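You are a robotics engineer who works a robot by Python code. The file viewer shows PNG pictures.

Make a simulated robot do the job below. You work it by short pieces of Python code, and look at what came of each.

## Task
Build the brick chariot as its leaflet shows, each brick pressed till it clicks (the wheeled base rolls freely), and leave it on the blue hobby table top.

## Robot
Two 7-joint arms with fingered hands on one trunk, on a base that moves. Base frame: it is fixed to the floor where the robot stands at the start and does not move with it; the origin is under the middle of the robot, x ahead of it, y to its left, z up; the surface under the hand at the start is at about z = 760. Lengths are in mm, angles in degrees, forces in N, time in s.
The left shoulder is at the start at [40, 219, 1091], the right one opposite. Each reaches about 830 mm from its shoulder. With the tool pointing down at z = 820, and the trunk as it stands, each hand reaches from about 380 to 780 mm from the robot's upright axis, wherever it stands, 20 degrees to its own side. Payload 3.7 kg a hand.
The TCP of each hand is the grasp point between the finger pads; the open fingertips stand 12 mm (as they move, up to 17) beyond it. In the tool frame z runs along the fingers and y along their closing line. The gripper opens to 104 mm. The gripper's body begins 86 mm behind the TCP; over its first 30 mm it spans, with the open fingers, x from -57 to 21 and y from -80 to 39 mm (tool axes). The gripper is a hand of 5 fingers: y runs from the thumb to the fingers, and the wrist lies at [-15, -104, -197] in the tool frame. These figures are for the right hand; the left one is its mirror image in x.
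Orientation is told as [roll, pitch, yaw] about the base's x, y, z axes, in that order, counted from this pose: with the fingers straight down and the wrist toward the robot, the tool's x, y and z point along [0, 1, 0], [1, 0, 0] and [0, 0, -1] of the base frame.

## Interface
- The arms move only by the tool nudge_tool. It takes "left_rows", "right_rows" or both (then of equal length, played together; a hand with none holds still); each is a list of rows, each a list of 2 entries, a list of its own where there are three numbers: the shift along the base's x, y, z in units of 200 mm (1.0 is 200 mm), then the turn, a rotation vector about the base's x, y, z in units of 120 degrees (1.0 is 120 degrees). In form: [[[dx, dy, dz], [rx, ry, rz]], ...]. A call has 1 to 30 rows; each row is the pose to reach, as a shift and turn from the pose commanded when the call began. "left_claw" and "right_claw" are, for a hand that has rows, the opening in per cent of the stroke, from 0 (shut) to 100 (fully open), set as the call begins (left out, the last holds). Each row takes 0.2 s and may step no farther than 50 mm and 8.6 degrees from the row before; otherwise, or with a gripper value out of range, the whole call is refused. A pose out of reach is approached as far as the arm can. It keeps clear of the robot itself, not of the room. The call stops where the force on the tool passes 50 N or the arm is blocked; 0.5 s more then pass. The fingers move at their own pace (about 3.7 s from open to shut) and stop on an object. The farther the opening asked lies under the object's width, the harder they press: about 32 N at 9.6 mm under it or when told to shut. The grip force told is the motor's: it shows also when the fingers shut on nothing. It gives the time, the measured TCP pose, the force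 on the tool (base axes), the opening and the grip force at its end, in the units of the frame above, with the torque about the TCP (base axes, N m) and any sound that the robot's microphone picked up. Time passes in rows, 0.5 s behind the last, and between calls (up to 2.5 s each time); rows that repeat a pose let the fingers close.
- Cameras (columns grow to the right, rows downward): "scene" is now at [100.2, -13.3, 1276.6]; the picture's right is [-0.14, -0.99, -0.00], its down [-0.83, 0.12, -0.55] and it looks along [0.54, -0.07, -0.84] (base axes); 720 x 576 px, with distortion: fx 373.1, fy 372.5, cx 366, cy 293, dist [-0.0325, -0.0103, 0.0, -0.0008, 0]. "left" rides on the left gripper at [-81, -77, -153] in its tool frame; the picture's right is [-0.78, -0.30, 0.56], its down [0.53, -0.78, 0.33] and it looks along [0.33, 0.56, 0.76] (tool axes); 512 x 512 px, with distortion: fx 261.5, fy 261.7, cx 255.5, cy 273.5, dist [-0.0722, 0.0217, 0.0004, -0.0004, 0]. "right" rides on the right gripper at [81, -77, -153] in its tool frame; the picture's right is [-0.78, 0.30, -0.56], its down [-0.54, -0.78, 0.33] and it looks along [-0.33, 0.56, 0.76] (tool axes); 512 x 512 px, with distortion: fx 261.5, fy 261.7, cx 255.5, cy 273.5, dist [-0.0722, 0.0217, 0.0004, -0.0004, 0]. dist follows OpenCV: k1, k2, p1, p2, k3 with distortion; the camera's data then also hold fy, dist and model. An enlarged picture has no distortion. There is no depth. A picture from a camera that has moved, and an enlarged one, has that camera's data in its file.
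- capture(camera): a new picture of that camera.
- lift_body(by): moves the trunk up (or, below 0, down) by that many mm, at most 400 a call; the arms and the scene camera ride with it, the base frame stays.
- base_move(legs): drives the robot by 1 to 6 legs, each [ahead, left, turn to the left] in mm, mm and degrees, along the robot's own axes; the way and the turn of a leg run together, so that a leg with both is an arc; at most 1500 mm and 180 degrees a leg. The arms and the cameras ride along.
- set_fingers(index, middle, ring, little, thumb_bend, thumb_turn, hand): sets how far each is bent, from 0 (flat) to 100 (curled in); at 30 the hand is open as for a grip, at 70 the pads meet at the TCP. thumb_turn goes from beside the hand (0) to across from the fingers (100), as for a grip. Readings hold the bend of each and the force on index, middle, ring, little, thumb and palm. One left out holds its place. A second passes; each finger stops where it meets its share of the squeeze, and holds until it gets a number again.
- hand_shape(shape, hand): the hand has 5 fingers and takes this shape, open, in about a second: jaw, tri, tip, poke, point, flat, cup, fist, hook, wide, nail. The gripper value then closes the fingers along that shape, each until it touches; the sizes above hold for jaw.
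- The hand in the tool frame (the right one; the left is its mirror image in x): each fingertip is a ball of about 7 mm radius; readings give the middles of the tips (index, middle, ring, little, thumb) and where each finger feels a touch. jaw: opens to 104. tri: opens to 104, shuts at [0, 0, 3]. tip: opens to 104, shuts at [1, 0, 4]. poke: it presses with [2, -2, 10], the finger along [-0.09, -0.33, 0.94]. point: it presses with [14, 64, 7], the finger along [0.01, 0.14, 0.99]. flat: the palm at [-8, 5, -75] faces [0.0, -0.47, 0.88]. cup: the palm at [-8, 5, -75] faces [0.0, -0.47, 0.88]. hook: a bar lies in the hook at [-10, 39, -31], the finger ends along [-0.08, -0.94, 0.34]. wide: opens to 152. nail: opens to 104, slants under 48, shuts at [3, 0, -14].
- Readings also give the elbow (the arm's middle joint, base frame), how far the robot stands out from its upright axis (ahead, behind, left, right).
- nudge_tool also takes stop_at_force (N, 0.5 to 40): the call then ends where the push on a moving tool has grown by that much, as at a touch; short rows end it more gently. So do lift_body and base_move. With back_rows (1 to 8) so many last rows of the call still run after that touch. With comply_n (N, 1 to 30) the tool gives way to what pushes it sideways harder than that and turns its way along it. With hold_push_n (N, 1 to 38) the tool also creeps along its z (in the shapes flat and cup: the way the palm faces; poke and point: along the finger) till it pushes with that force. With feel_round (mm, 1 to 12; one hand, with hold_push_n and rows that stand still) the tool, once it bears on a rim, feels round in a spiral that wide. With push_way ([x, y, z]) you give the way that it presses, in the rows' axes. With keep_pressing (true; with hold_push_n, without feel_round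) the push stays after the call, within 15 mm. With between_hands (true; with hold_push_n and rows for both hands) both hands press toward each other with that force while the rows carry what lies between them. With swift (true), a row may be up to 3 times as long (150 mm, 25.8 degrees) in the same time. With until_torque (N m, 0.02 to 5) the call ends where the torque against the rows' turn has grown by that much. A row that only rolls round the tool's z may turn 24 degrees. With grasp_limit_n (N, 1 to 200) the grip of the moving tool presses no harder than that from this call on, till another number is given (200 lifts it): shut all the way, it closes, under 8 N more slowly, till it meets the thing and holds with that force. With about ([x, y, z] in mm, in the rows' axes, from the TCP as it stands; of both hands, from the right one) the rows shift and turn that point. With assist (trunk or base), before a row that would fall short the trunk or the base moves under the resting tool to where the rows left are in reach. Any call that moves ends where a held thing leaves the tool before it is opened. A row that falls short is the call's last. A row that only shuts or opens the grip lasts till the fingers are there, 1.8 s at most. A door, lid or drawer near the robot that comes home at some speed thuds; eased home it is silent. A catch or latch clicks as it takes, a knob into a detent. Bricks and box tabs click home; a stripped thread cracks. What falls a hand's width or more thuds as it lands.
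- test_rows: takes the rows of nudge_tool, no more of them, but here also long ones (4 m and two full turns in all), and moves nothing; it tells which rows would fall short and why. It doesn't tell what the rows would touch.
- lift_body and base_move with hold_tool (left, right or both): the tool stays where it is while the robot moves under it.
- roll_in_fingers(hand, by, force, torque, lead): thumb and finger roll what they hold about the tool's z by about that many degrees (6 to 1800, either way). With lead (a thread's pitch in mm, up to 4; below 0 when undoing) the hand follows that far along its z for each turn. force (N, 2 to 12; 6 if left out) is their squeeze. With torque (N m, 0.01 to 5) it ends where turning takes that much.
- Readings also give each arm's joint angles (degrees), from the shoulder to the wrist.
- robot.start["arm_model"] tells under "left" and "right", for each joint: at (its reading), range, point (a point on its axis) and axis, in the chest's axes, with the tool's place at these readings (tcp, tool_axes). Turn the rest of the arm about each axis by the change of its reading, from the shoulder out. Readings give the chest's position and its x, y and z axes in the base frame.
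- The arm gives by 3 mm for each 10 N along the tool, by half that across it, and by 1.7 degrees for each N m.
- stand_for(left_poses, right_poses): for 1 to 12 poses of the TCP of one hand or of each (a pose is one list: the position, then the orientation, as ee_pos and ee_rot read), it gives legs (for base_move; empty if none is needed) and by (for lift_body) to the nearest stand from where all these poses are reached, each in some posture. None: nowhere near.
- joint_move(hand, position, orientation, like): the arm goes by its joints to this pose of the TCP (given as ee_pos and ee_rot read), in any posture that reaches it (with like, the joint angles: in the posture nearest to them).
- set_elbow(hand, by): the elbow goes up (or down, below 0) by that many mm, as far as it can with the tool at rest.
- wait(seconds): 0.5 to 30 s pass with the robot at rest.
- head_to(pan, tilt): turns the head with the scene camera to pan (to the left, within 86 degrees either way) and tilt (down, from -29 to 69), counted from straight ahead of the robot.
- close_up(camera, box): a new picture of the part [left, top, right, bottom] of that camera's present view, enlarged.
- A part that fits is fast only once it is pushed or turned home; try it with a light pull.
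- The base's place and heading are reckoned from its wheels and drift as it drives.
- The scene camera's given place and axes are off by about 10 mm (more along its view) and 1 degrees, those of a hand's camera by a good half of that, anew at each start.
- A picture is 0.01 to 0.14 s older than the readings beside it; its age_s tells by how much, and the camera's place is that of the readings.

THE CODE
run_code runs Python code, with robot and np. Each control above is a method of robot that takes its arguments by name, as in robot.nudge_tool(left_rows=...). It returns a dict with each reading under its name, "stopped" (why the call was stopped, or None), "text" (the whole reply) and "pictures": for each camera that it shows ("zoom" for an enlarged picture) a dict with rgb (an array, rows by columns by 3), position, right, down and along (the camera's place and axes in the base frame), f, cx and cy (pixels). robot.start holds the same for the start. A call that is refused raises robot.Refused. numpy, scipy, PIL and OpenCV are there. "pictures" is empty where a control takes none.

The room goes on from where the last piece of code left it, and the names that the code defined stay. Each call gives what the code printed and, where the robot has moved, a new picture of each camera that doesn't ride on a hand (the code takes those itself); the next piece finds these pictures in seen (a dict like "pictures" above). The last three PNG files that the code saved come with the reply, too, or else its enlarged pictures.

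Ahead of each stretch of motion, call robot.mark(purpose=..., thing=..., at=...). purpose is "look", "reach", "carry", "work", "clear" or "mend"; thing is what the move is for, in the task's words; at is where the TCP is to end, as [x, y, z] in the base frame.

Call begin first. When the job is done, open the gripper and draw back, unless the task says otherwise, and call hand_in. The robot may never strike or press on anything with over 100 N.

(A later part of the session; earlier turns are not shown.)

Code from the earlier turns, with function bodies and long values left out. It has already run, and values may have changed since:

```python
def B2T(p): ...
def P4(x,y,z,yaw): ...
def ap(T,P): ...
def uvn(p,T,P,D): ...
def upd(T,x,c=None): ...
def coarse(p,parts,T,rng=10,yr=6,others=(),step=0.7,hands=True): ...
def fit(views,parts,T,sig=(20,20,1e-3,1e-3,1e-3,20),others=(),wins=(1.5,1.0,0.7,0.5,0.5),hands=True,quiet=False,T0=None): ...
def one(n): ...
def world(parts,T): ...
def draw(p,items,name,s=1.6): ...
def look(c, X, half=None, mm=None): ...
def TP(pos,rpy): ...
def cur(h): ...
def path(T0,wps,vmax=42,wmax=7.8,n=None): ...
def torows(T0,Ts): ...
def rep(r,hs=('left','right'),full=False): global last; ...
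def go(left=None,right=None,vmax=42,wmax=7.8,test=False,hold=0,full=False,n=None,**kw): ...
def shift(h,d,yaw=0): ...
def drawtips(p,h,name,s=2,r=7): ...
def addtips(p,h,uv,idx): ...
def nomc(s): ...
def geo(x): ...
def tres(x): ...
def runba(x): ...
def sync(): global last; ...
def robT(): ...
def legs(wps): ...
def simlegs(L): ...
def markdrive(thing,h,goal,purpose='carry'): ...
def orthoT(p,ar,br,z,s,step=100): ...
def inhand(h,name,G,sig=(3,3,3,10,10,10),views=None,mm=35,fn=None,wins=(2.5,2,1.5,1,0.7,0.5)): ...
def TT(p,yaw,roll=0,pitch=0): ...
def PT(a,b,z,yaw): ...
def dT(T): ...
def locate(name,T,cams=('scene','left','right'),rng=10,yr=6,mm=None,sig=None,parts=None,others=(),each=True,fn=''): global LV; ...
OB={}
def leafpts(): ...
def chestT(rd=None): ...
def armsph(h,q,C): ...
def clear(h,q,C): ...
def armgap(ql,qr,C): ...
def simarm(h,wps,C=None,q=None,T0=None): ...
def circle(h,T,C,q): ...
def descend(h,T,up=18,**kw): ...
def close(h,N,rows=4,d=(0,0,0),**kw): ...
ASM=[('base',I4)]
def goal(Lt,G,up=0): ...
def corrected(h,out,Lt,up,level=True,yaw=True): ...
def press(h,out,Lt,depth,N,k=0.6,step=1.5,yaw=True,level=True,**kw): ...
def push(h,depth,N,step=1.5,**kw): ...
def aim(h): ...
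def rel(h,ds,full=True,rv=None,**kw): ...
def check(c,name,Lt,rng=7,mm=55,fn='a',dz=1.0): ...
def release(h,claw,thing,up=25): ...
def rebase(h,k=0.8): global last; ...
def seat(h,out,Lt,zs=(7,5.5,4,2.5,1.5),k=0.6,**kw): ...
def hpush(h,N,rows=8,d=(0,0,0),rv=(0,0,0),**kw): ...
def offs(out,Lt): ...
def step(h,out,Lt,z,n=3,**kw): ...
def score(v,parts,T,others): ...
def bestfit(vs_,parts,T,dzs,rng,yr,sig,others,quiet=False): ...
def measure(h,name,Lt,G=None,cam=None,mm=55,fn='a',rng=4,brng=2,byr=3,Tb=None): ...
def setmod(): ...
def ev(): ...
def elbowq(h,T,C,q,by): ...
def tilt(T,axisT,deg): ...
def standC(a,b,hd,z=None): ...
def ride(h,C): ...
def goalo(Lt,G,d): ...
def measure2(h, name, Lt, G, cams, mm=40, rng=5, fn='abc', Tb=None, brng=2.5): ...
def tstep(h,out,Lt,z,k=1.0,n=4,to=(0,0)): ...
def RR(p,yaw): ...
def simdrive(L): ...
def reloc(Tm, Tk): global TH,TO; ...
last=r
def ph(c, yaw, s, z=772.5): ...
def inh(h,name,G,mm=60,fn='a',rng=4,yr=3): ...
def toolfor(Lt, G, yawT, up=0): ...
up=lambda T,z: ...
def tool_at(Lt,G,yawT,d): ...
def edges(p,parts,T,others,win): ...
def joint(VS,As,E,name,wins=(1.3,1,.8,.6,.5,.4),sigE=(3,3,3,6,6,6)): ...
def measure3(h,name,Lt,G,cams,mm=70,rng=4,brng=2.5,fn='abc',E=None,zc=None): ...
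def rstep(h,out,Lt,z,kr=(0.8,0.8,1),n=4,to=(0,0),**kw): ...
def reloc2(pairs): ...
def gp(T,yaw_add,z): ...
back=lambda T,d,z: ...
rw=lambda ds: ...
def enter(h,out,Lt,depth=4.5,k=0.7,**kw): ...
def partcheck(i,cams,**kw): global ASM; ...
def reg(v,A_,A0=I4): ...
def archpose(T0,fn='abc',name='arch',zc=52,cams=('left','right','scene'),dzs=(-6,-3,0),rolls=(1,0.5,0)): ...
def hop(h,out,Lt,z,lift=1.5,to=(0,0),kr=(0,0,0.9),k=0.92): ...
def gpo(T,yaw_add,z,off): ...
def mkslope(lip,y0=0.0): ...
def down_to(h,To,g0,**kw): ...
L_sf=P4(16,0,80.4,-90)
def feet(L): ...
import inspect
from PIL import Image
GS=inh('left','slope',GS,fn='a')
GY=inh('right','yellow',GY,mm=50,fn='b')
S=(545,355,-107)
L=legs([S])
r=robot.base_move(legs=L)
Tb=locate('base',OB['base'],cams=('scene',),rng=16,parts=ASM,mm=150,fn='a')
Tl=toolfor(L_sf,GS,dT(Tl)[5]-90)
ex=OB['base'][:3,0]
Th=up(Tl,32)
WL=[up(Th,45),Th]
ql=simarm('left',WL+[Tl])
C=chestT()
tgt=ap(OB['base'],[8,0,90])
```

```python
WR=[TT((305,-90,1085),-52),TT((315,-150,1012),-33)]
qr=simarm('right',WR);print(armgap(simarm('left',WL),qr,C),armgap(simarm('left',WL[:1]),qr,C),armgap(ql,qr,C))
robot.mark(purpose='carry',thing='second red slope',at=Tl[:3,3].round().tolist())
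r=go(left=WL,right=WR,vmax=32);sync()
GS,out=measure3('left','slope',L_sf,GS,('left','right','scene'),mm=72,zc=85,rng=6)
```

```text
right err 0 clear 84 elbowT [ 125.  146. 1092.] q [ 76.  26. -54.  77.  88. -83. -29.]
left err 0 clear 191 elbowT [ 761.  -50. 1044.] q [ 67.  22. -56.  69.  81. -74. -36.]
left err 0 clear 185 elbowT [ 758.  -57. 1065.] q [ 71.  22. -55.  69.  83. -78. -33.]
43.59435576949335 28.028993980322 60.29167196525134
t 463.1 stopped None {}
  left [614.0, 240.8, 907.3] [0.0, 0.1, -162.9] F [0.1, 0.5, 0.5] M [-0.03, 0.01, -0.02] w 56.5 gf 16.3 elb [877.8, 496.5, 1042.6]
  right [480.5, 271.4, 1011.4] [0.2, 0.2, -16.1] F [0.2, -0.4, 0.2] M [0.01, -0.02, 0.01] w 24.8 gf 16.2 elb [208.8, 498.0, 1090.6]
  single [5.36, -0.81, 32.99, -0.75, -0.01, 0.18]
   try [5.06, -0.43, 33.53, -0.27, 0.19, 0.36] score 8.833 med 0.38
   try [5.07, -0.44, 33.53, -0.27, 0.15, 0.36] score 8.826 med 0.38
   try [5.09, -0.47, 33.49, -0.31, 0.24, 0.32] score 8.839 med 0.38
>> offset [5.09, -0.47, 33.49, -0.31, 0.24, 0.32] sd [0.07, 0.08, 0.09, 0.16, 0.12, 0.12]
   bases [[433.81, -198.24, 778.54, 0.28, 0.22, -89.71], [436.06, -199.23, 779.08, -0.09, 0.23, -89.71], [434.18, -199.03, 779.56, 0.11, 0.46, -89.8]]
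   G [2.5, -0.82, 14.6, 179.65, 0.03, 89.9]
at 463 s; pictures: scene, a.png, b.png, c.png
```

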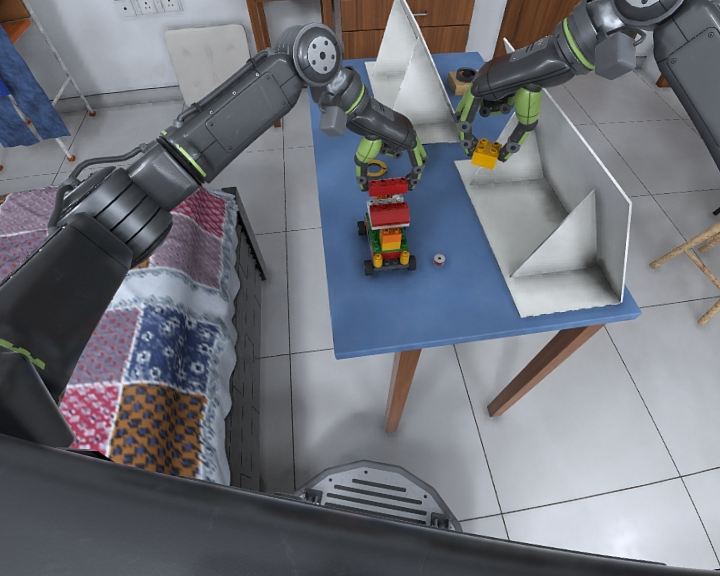

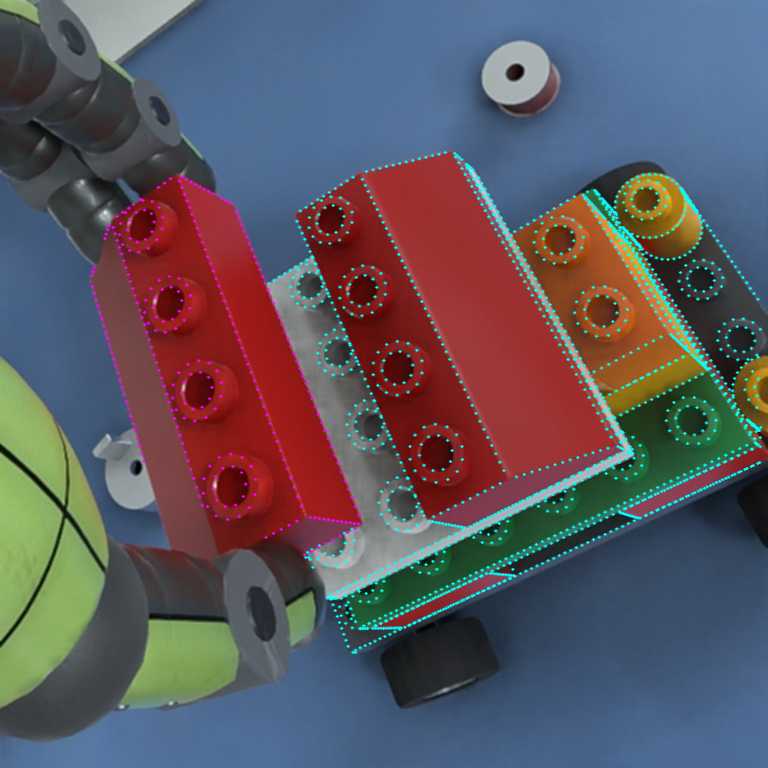

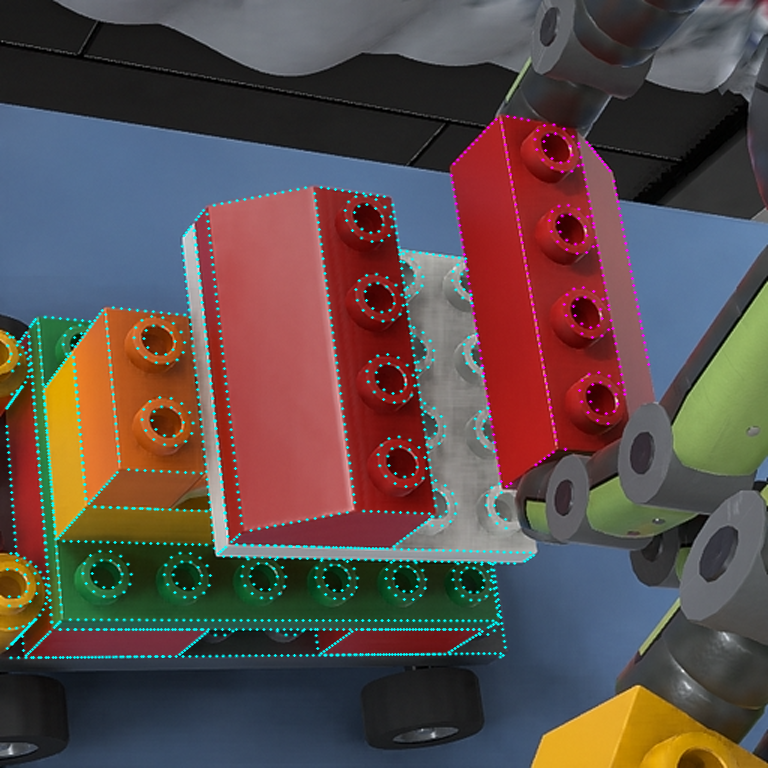

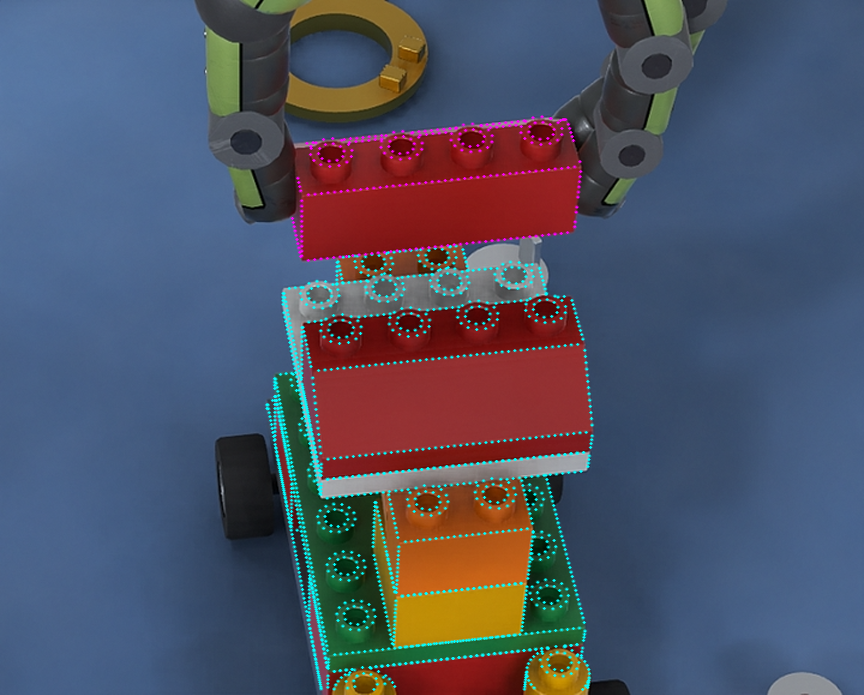

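```python
print(last['left_fingertips'],last['left_finger forces'])
rstep('left',out,L_sf,7.0,kr=(0.5,0.5,0.8),n=7,to=(1.8,0),grasp_limit_n=7)
GS,out=measure3('left','slope',L_sf,GS,('left','right','scene'),mm=66,zc=85)
print(last['left_fingertips'],last['left_finger forces'])
```

```text
[[-9.4, 34.9, 3.9], [8.1, 35.2, 4.0], [25.8, -3.8, -65.5], [36.9, -6.1, -71.3], [0.4, -39.0, 3.2]] [7.0, 8.6, 0.0, 0.0, 15.5, 0.1]
t 464.7 stopped None {}
  left [613.2, 243.5, 882.3] [0.2, 0.3, -163.1] F [0.0, -0.3, 0.3] M [0.02, 0.0, -0.01] w 58.8 gf 7.0 elb [877.7, 504.4, 1033.4]
  single [3.15, 0.46, 6.94, -0.4, -1.64, 0.55]
   try [3.19, 0.45, 6.6, -0.06, -1.44, 0.61] score 9.074 med 0.35
   try [3.19, 0.45, 6.59, -0.06, -1.44, 0.61] score 9.073 med 0.35
   try [3.19, 0.45, 6.59, -0.06, -1.44, 0.61] score 9.074 med 0.35
>> offset [3.19, 0.45, 6.6, -0.06, -1.44, 0.61] sd [0.07, 0.07, 0.08, 0.14, 0.12, 0.11]
   bases [[435.91, -198.67, 779.62, 0.3, 0.3, -89.57], [436.17, -199.36, 778.85, -0.05, 0.24, -89.74], [434.02, -199.4, 778.57, 0.15, 0.8, -89.83]]
   G [2.81, -0.93, 14.85, -179.09, -0.19, 89.17]
[[-7.9, 36.1, 3.7], [8.5, 35.3, 3.6], [25.8, -3.8, -65.5], [36.9, -6.1, -71.3], [-0.1, -38.9, 2.9]] [3.1, 4.4, 0.1, 0.0, 7.4, 0.0]
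at 465 s; pictures: scene, a.png, b.png, c.png
```

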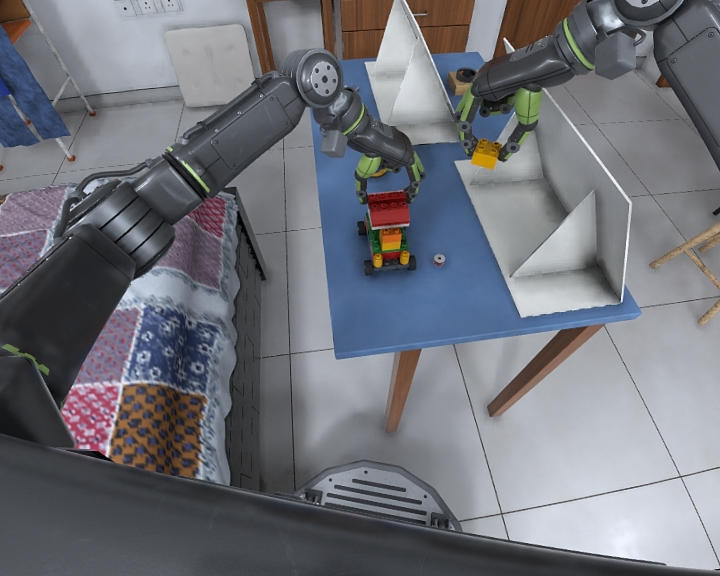

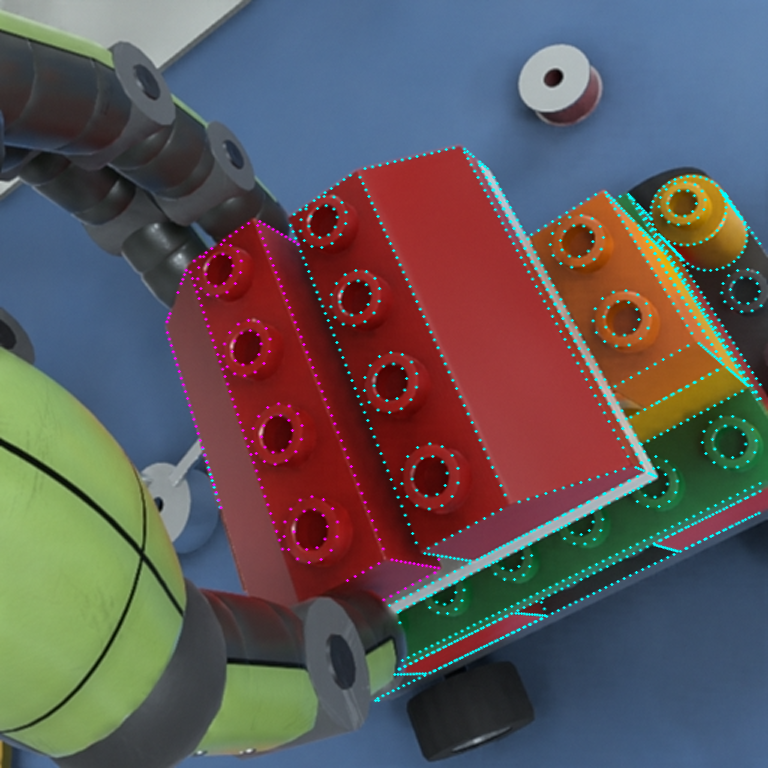

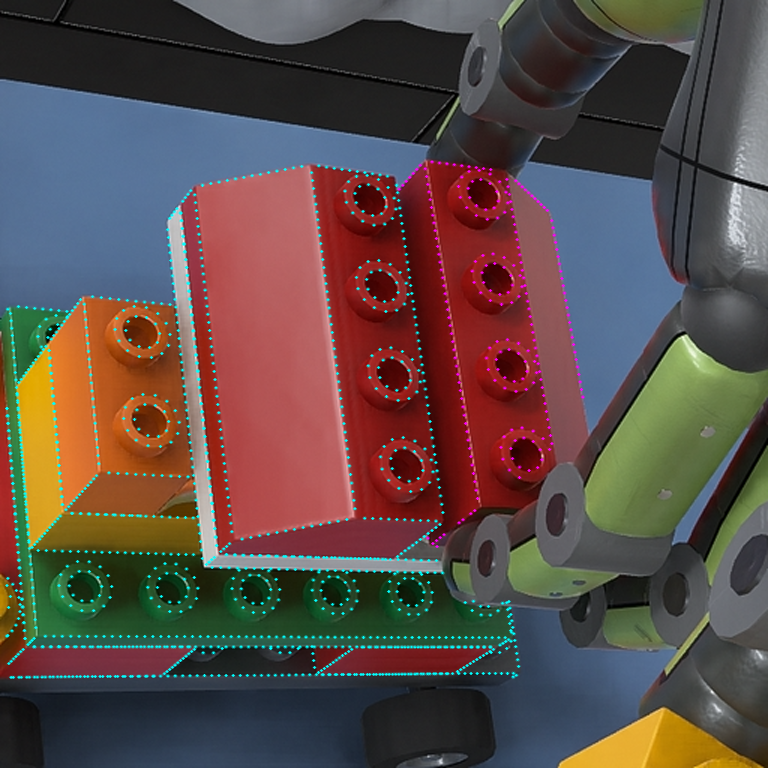

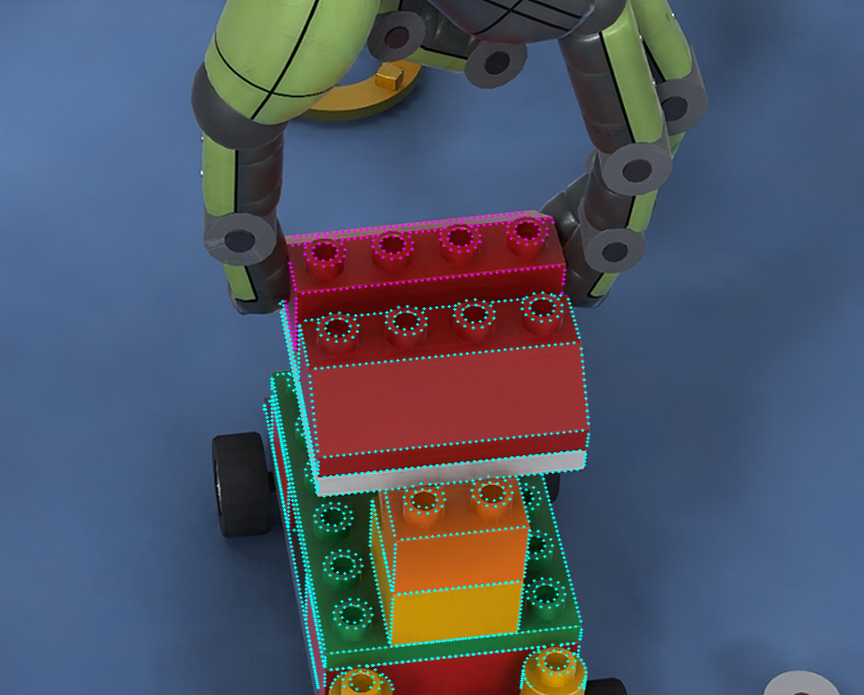

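```python
rstep('left',out,L_sf,5.6,kr=(0.5,0.8,0.8),n=5,to=(0.5,0.1))
GS,out=measure3('left','slope',L_sf,GS,('left','right','scene'),mm=66,zc=85)
```

```text
t 465.8 stopped None {}
  left [612.4, 246.2, 879.9] [-1.1, 0.2, -163.6] F [0.5, 0.0, -0.1] M [0.0, -0.01, 0.03] w 58.0 gf 7.1 elb [872.7, 506.3, 1033.3]
  single [0.26, 0.48, 5.04, 0.03, -0.08, 0.06]
   try [0.39, 0.38, 4.7, 0.27, -0.07, 0.09] score 9.003 med 0.35
   try [0.39, 0.38, 4.7, 0.27, -0.07, 0.09] score 9.003 med 0.35
   try [0.4, 0.38, 4.7, 0.27, -0.07, 0.08] score 9.003 med 0.35
>> offset [0.4, 0.38, 4.7, 0.27, -0.07, 0.08] sd [0.07, 0.07, 0.08, 0.14, 0.12, 0.11]
   bases [[434.06, -198.08, 780.14, 0.25, 0.21, -89.72], [436.06, -199.31, 778.99, -0.04, 0.22, -89.76], [434.07, -199.23, 778.81, 0.16, 0.72, -89.83]]
   G [2.81, -0.96, 14.64, -179.09, -0.35, 89.27]
at 466 s; pictures: scene, a.png, b.png, c.png
```

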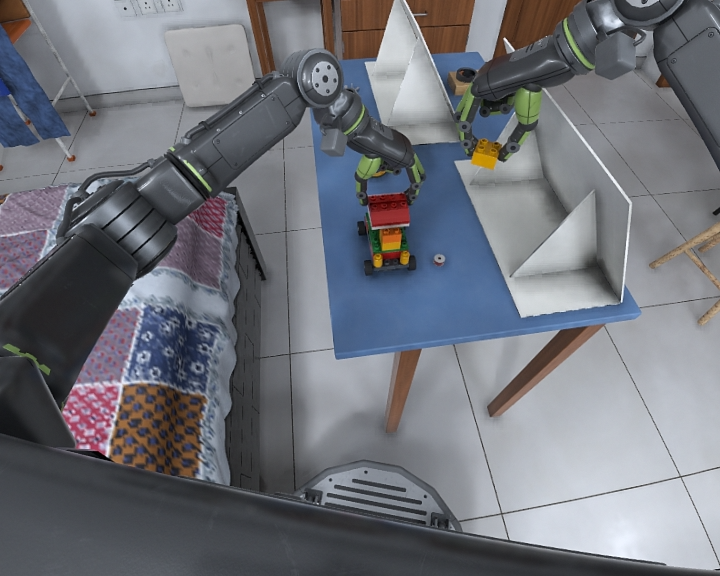

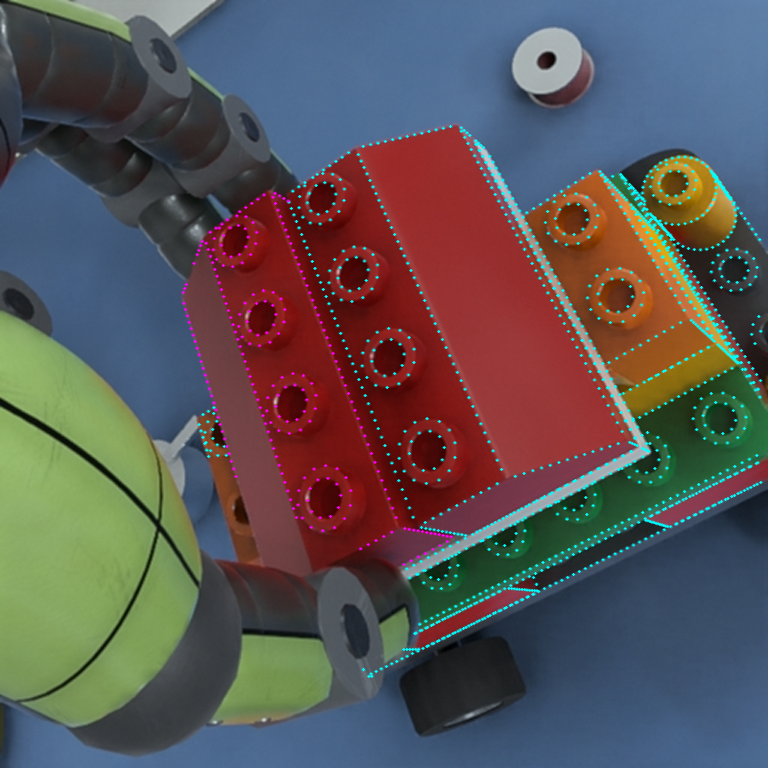

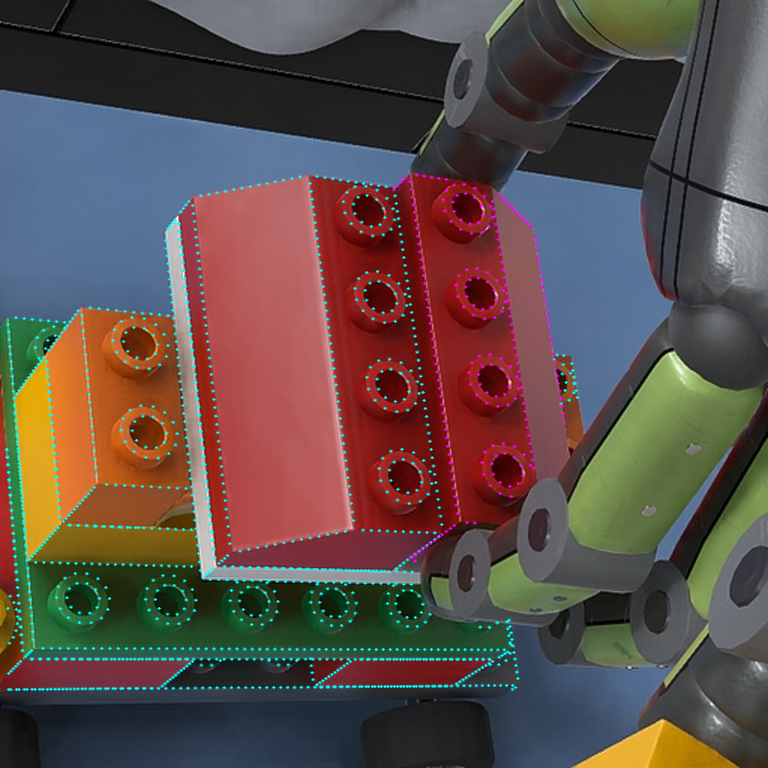

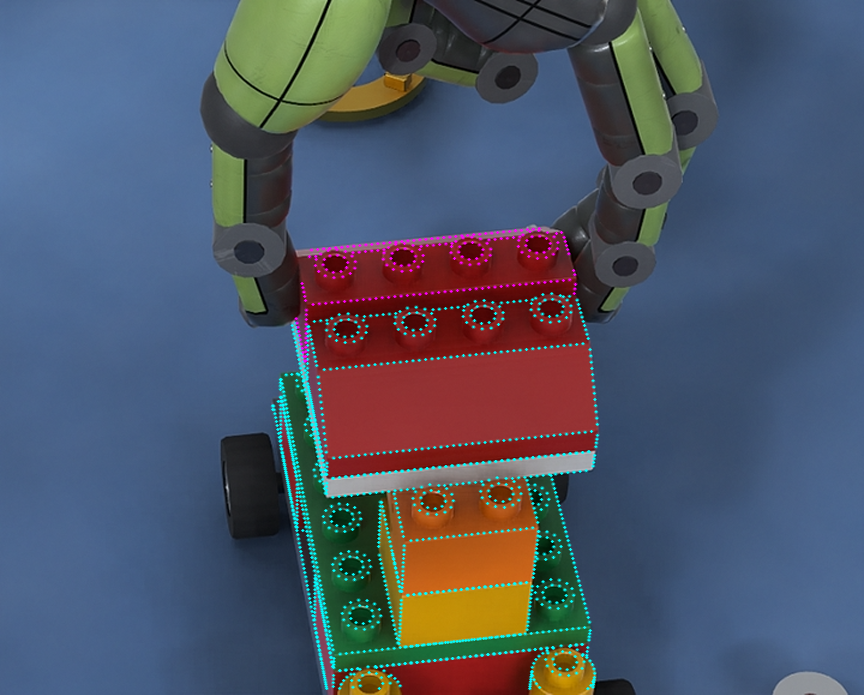

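```python
dl=OB['base'][:3,:3]@[-0.25,-0.28,0]
rel('left',[dl+[0,0,-z] for z in (0.1,0.5,1.2,2.1,3.0)])
GS,out=measure3('left','slope',L_sf,GS,('left','right','scene'),mm=66,zc=85,E=P4(16,0,84,-90))
```

```text
t 467.1 stopped None {}
  left [610.1, 248.0, 879.4] [-1.1, 0.2, -163.5] F [0.1, 0.5, 3.2] M [0.05, -0.03, 0.08] w 59.3 gf 6.6 elb [873.1, 502.1, 1028.7]
    tips [[-8.1, 34.9, 3.8], [7.7, 34.6, 3.9], [25.8, -3.8, -65.5], [36.9, -6.1, -71.3], [-0.1, -38.9, 2.9]] ff [2.9, 4.0, 0.0, 0.1, 7.3, 0.0] q [63.5, 21.6, -54.7, 68.8, 80.2, -72.7, -37.7]
  single [-0.49, 1.04, 5.21, 0.43, -0.53, 0.18]
   try [0.37, -0.01, 3.65, -0.0, -0.79, -0.08] score 8.939 med 0.34
   try [0.37, -0.01, 3.64, -0.0, -0.79, -0.08] score 8.938 med 0.34
   try [0.37, -0.01, 3.64, -0.0, -0.79, -0.08] score 8.938 med 0.35
>> offset [0.37, -0.01, 3.65, -0.0, -0.79, -0.08] sd [0.07, 0.07, 0.08, 0.15, 0.12, 0.12]
   bases [[434.72, -197.06, 781.13, 0.32, 0.21, -89.62], [436.17, -198.3, 778.95, -0.03, 0.23, -89.75], [434.13, -198.3, 778.76, 0.15, 0.75, -89.82]]
   G [2.82, -1.21, 14.43, -178.44, -0.11, 89.55]
at 467 s; pictures: scene, a.png, b.png, c.png
```

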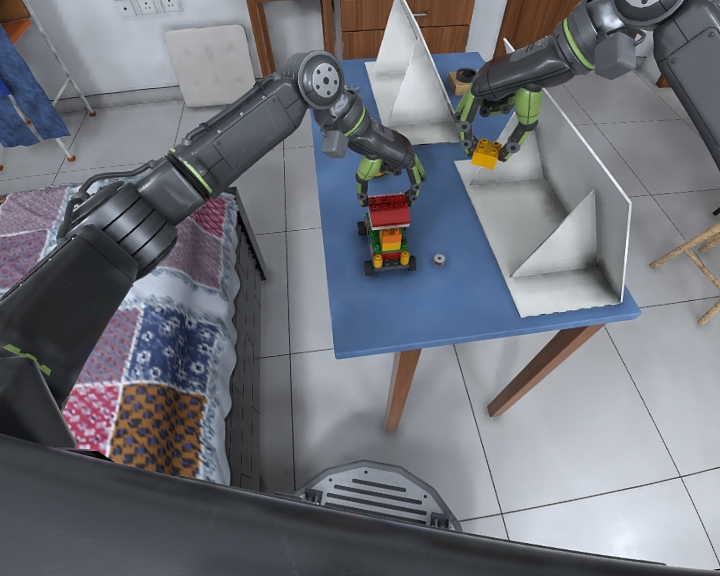

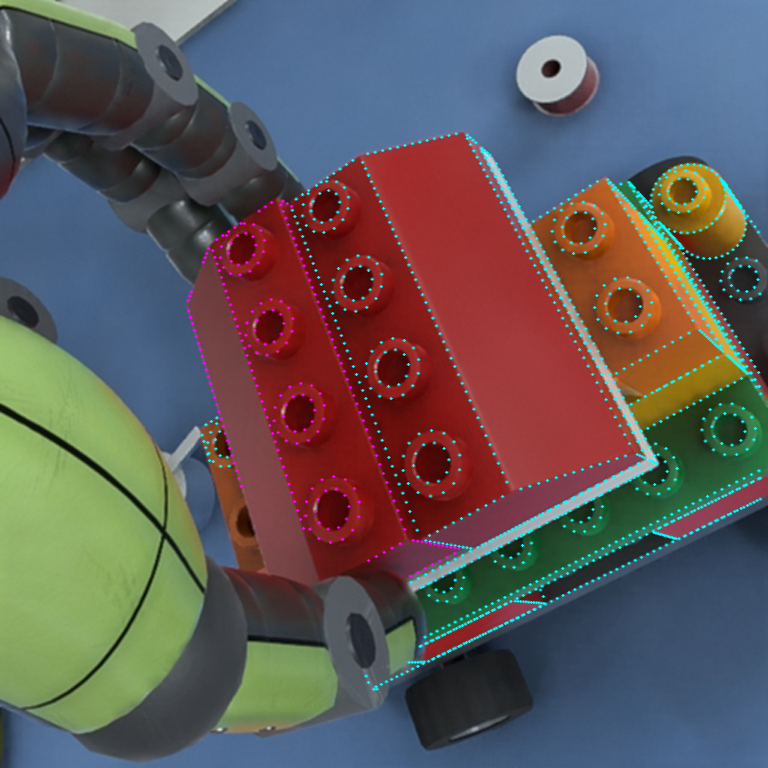

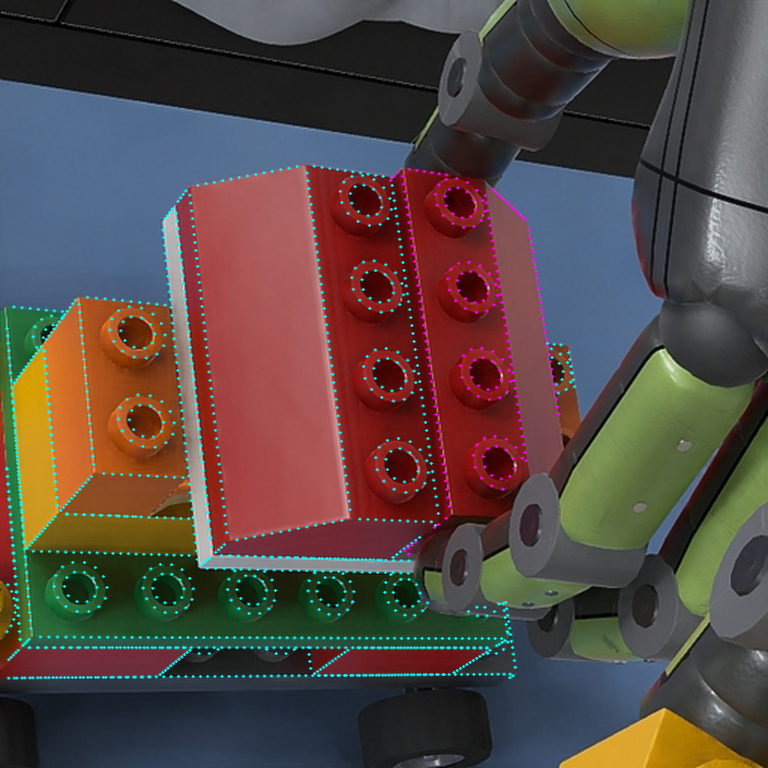

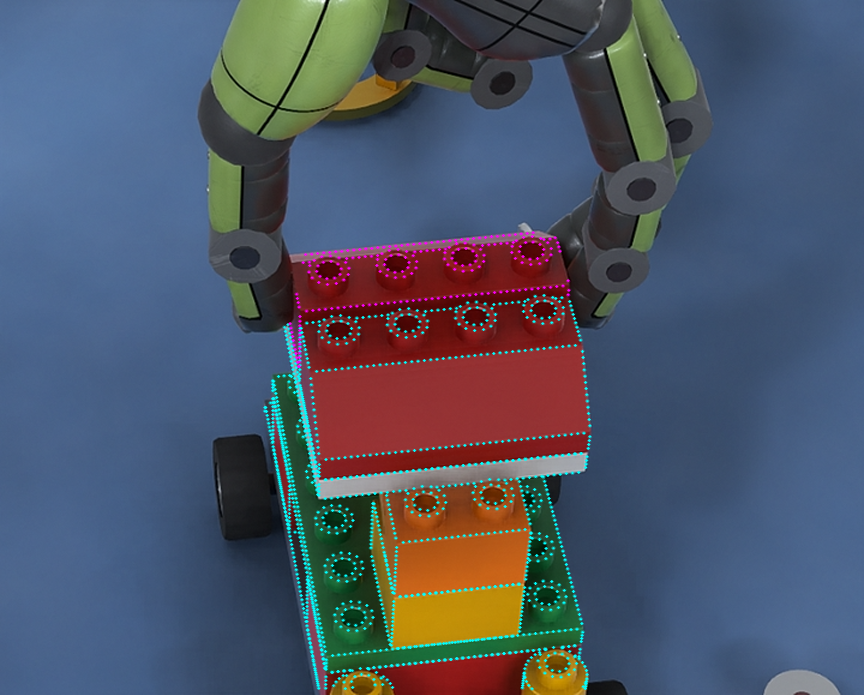

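```python
robot.mark(purpose='work',thing='second red slope',at=(cur('left')[:3,3]-[0,0,4]).round().tolist())
rel('left',[(0,0,-z) for z in (0.2,0.8,1.7,2.8)],grasp_limit_n=30)
GS,out=measure3('left','slope',L_sf,GS,('left','right','scene'),mm=66,zc=85,E=P4(16,0,83.7,-90))
```

```text
t 468.0 stopped None {}
  left [613.3, 246.7, 878.7] [-0.8, 0.2, -163.5] F [0.6, 0.3, 6.1] M [0.02, -0.05, 0.06] w 50.5 gf 29.7 elb [875.2, 503.1, 1028.0]
    tips [[-8.1, 34.9, 3.8], [7.7, 34.6, 3.9], [24.2, -4.6, -64.8], [36.6, -5.4, -70.0], [-0.4, -37.8, 3.3]] ff [14.2, 14.2, 0.0, 0.1, 29.7, 0.0] q [63.4, 21.5, -54.7, 68.5, 80.1, -72.6, -38.0]
  single [-0.47, 1.04, 4.98, 0.31, -0.67, 0.2]
   try [0.36, 0.02, 3.47, -0.17, -0.92, -0.04] score 8.944 med 0.34
   try [0.36, 0.02, 3.46, -0.17, -0.91, -0.04] score 8.944 med 0.33
   try [0.36, 0.02, 3.45, -0.18, -0.91, -0.04] score 8.945 med 0.33
>> offset [0.36, 0.02, 3.45, -0.18, -0.91, -0.04] sd [0.07, 0.08, 0.08, 0.15, 0.11, 0.12]
   bases [[433.8, -199.1, 780.8, 0.34, 0.16, -89.76], [436.14, -199.06, 779.01, -0.04, 0.25, -89.76], [434.1, -199.07, 778.89, 0.15, 0.73, -89.83]]
   G [2.9, -0.77, 13.85, -178.44, 0.05, 89.53]
at 468 s; pictures: scene, a.png, b.png, c.png
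```

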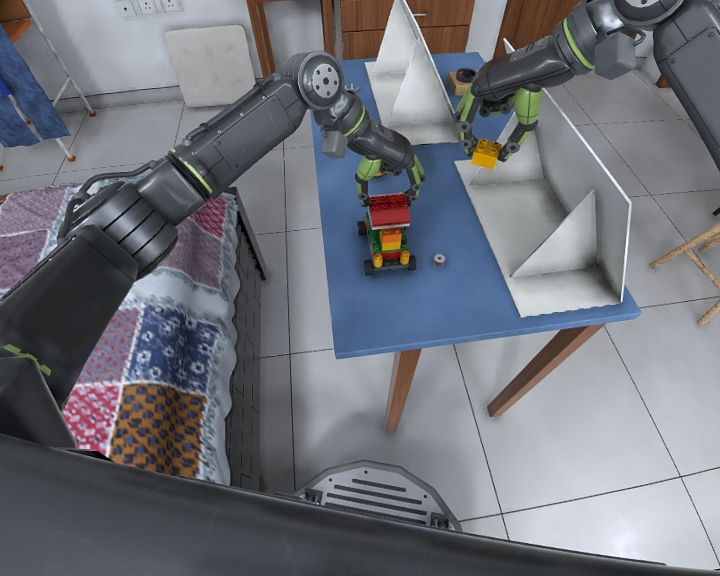

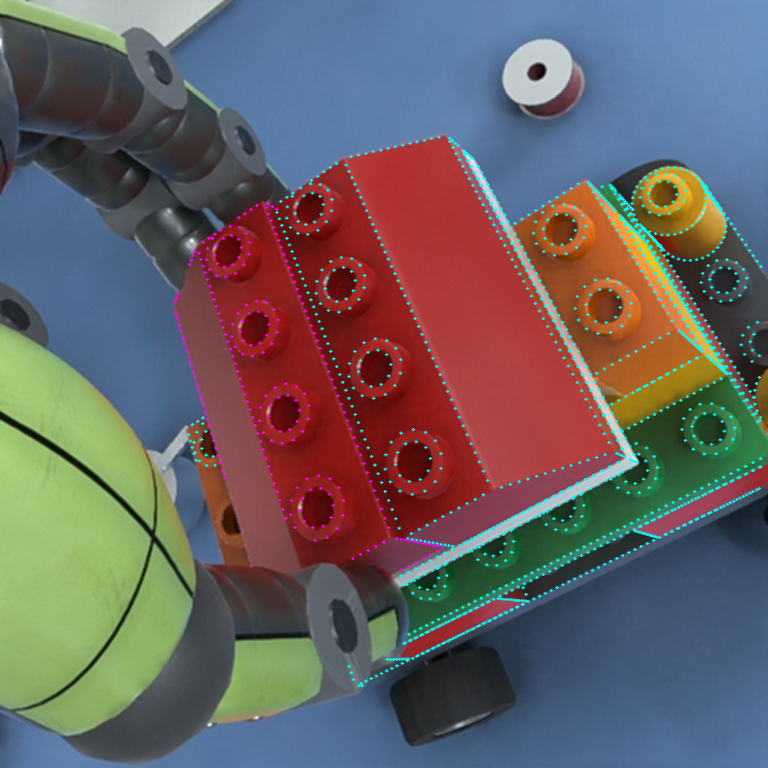

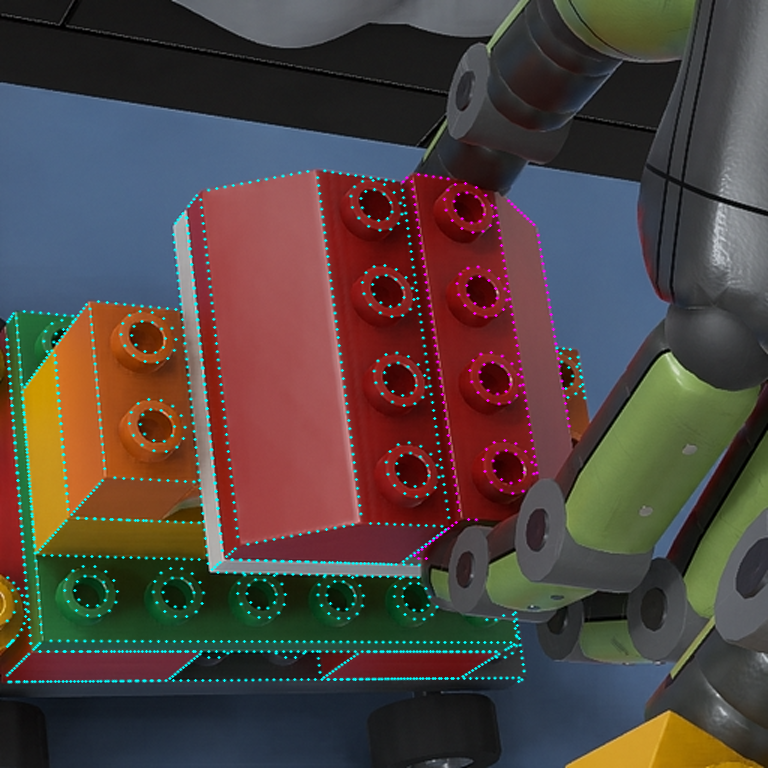

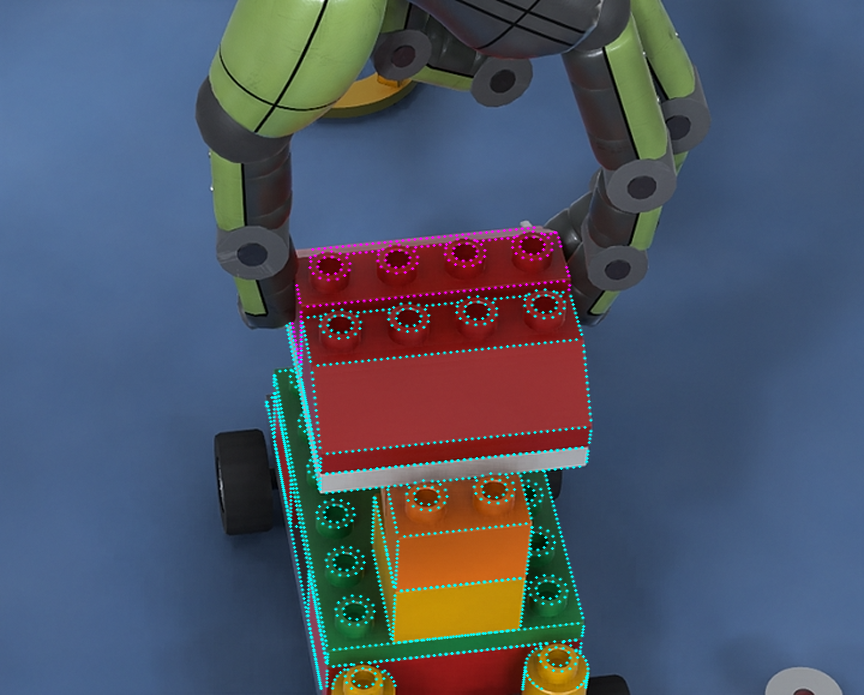

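```python
r=hpush('left',27,rows=9,grasp_limit_n=32)
GS,out=measure3('left','slope',L_sf,GS,('left','right','scene'),mm=66,zc=85,E=P4(16,0,81,-90))
```

```text
t 470.1 stopped None {'left_mean force': [3.21, 1.15, 21.32], 'right_mean force': [0.16, -0.01, -0.04], 'heard': 'click'}
  left [612.0, 246.1, 873.3] [-0.4, -0.2, -163.4] F [4.8, 1.7, 25.7] M [0.03, -0.11, 0.05] w 49.8 gf 32.1 elb [870.5, 506.0, 1025.3]
    tips [[-8.7, 34.3, 3.9], [8.9, 33.7, 3.5], [25.1, -4.1, -65.9], [37.0, -5.9, -71.1], [0.6, -37.6, 2.3]] ff [14.0, 15.2, 0.1, 0.1, 34.1, 0.1] q [62.8, 21.1, -54.5, 67.4, 79.9, -71.5, -39.2]
  single [0.46, -0.16, 0.01, -0.46, -0.89, -0.32]
   try [0.51, -0.06, -0.01, -0.08, -1.15, -0.11] score 8.843 med 0.34
   try [0.52, -0.06, -0.01, -0.09, -1.16, -0.11] score 8.842 med 0.34
   try [0.52, -0.07, 0.0, -0.09, -1.18, -0.12] score 8.842 med 0.34
>> offset [0.51, -0.06, -0.01, -0.08, -1.15, -0.11] sd [0.08, 0.08, 0.09, 0.16, 0.13, 0.14]
   bases [[434.07, -200.36, 779.97, 0.28, 0.31, -89.7], [435.17, -201.62, 780.65, 0.03, 0.26, -89.9], [434.17, -200.49, 779.42, 0.17, 0.58, -89.85]]
   G [3.53, -1.72, 11.77, -178.64, -0.64, 89.68]
at 470 s; pictures: scene, a.png, b.png, c.png
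```

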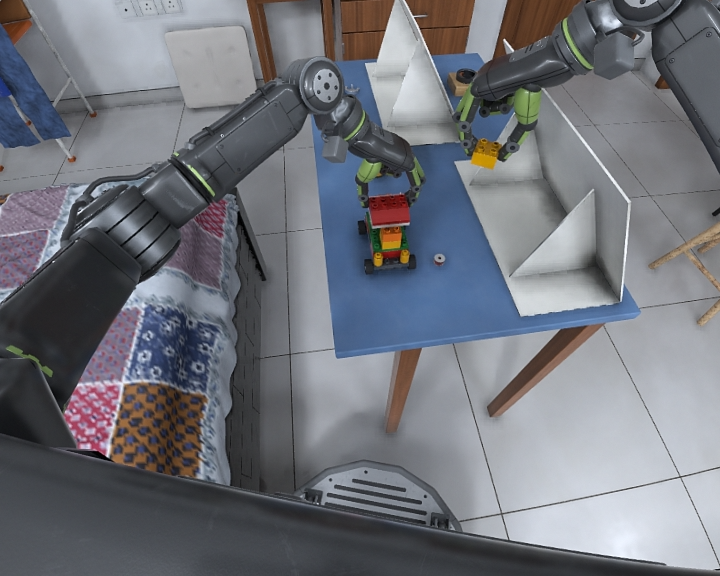

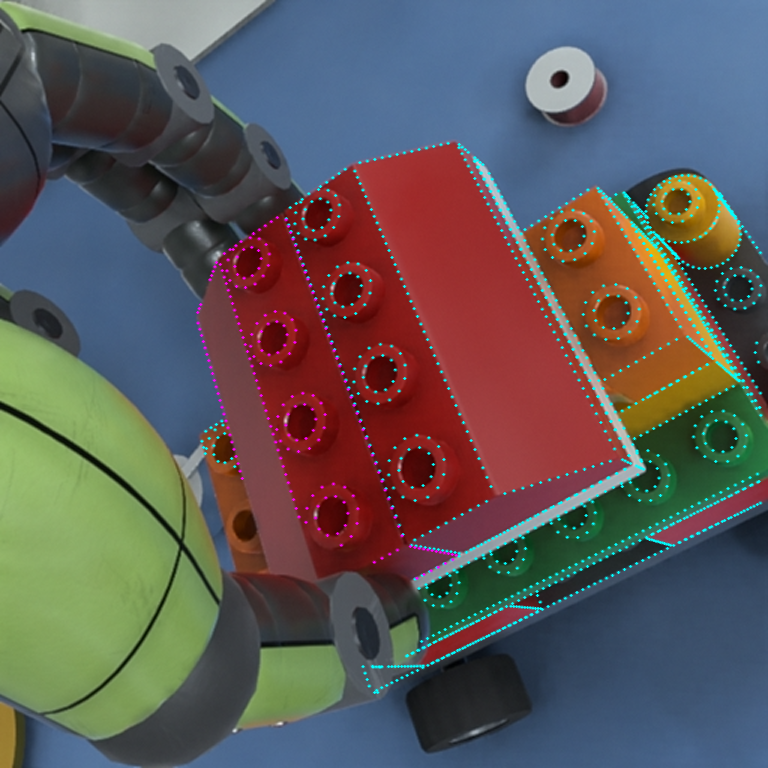

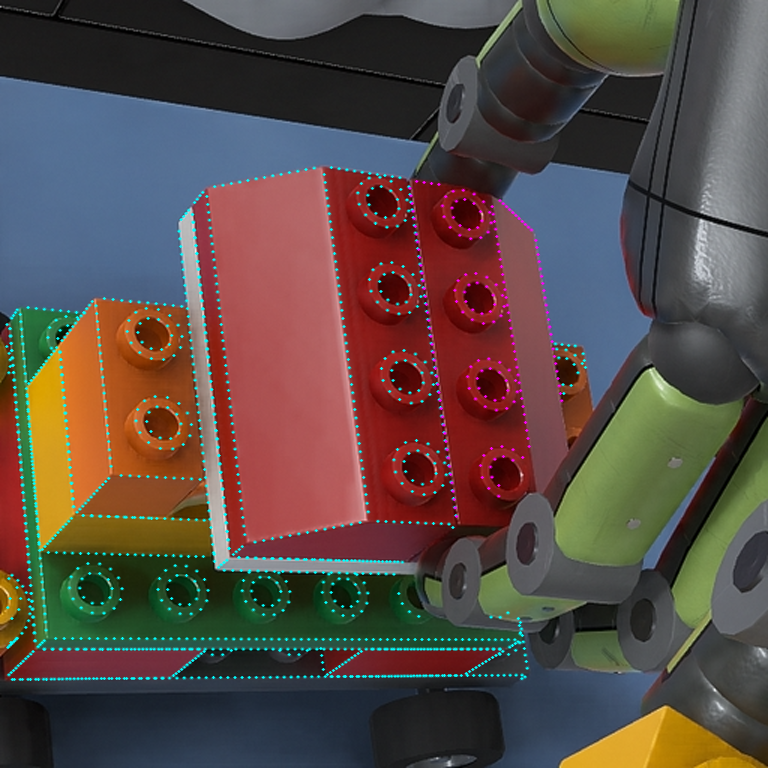

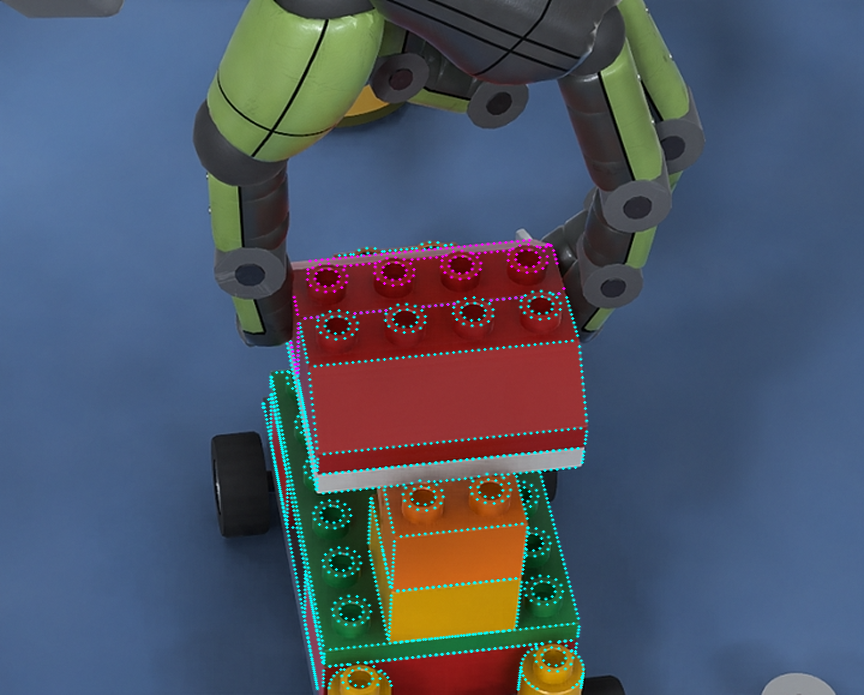

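```python
ASM.append(('slope',L_sf))
print(aim('left'))
L_top=P4(0,0,99.6,-90)
Tr=goal(L_top,GY);Tr=toolfor(L_top,GY,dT(Tr)[5]-90);print(dT(Tr))
C=chestT();tgt=ap(OB['base'],[0,0,100])
qr=simarm('right',[up(Tr,50),Tr])
go(right=[up(Tr,50),Tr],test=True)
for p,yw in (((595,-110,940),220),((570,-150,950),205),((560,-170,960),200),((580,-190,940),190),((570,-140,970),210)):
    Tv=TT(p,yw);ql=simarm('left',[up(cur('left'),45),Tv])
    cp=ap(Tv,[-81,-77,-153]);d=tgt-cp;ang=np.degrees(np.arccos(d@(Tv[:3,:3]@[0.33,0.56,0.76])/np.linalg.norm(d)))
    dt=Tv[:3,:3].T@d;u=dt@[-0.78,-0.30,0.56]/(dt@[0.33,0.56,0.76]);v_=dt@[0.53,-0.78,0.33]/(dt@[0.33,0.56,0.76])
    print('   ',p,yw,'gap',round(armgap(ql,qr,C)),'cam',B2T(cp).round(),'dist',round(np.linalg.norm(d)),'ang',round(ang),'px',round(255+261*u),round(273+261*v_))
Image.fromarray(robot.capture(camera='left')['pictures']['left']['rgb']).save('a.png')
```

```text
aim - measured [  1.1   1.3 -16.3]
[  1.08589025   1.34542358 -16.25604279]
[434.57, -198.56, 901.27, -180.0, 0.0, 87.78]
right err 0 clear 59 elbowT [ 272.   78. 1086.] q [ 76.  -4. -59.  34.  91. -84. -74.]
7 every row is in reach
right fingertips at the last pose, as now bent (base frame): [[625.0, 273.0, 895.0], [631.0, 257.0, 896.0], [612.0, 234.0, 964.0], [614.0, 223.0, 970.0], [589.0, 254.0, 896.0]]
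left err 0 clear 202 elbowT [ 951.   30. 1049.] q [ 51.  58. -47. 126.  63. -75.  26.]
    (595, -110, 940) 220 gap 70 cam [ 602.    2. 1093.] dist 338 ang 18 px 259 186
left err 0 clear 202 elbowT [ 917.    4. 1046.] q [ 56.  51. -47. 111.  74. -74.   2.]
    (570, -150, 950) 205 gap 31 cam [ 606.  -44. 1103.] dist 321 ang 11 px 258 221
left err 0 clear 202 elbowT [ 898.   -9. 1049.] q [ 60.  47. -47. 104.  78. -76.  -6.]
    (560, -170, 960) 200 gap 16 cam [ 605.  -68. 1113.] dist 317 ang 9 px 269 233
left err 0 clear 202 elbowT [ 898.   -7. 1044.] q [ 58.  47. -46.  95.  85. -76. -25.]
    (580, -190, 940) 190 gap 23 cam [ 642.  -97. 1093.] dist 314 ang 12 px 256 215
left err 0 clear 202 elbowT [ 919.    2. 1054.] q [ 58.  51. -47. 115.  72. -77.  11.]
    (570, -140, 970) 210 gap 40 cam [ 596.  -31. 1123.] dist 337 ang 10 px 269 225
at 470 s; pictures: scene, a.png
```

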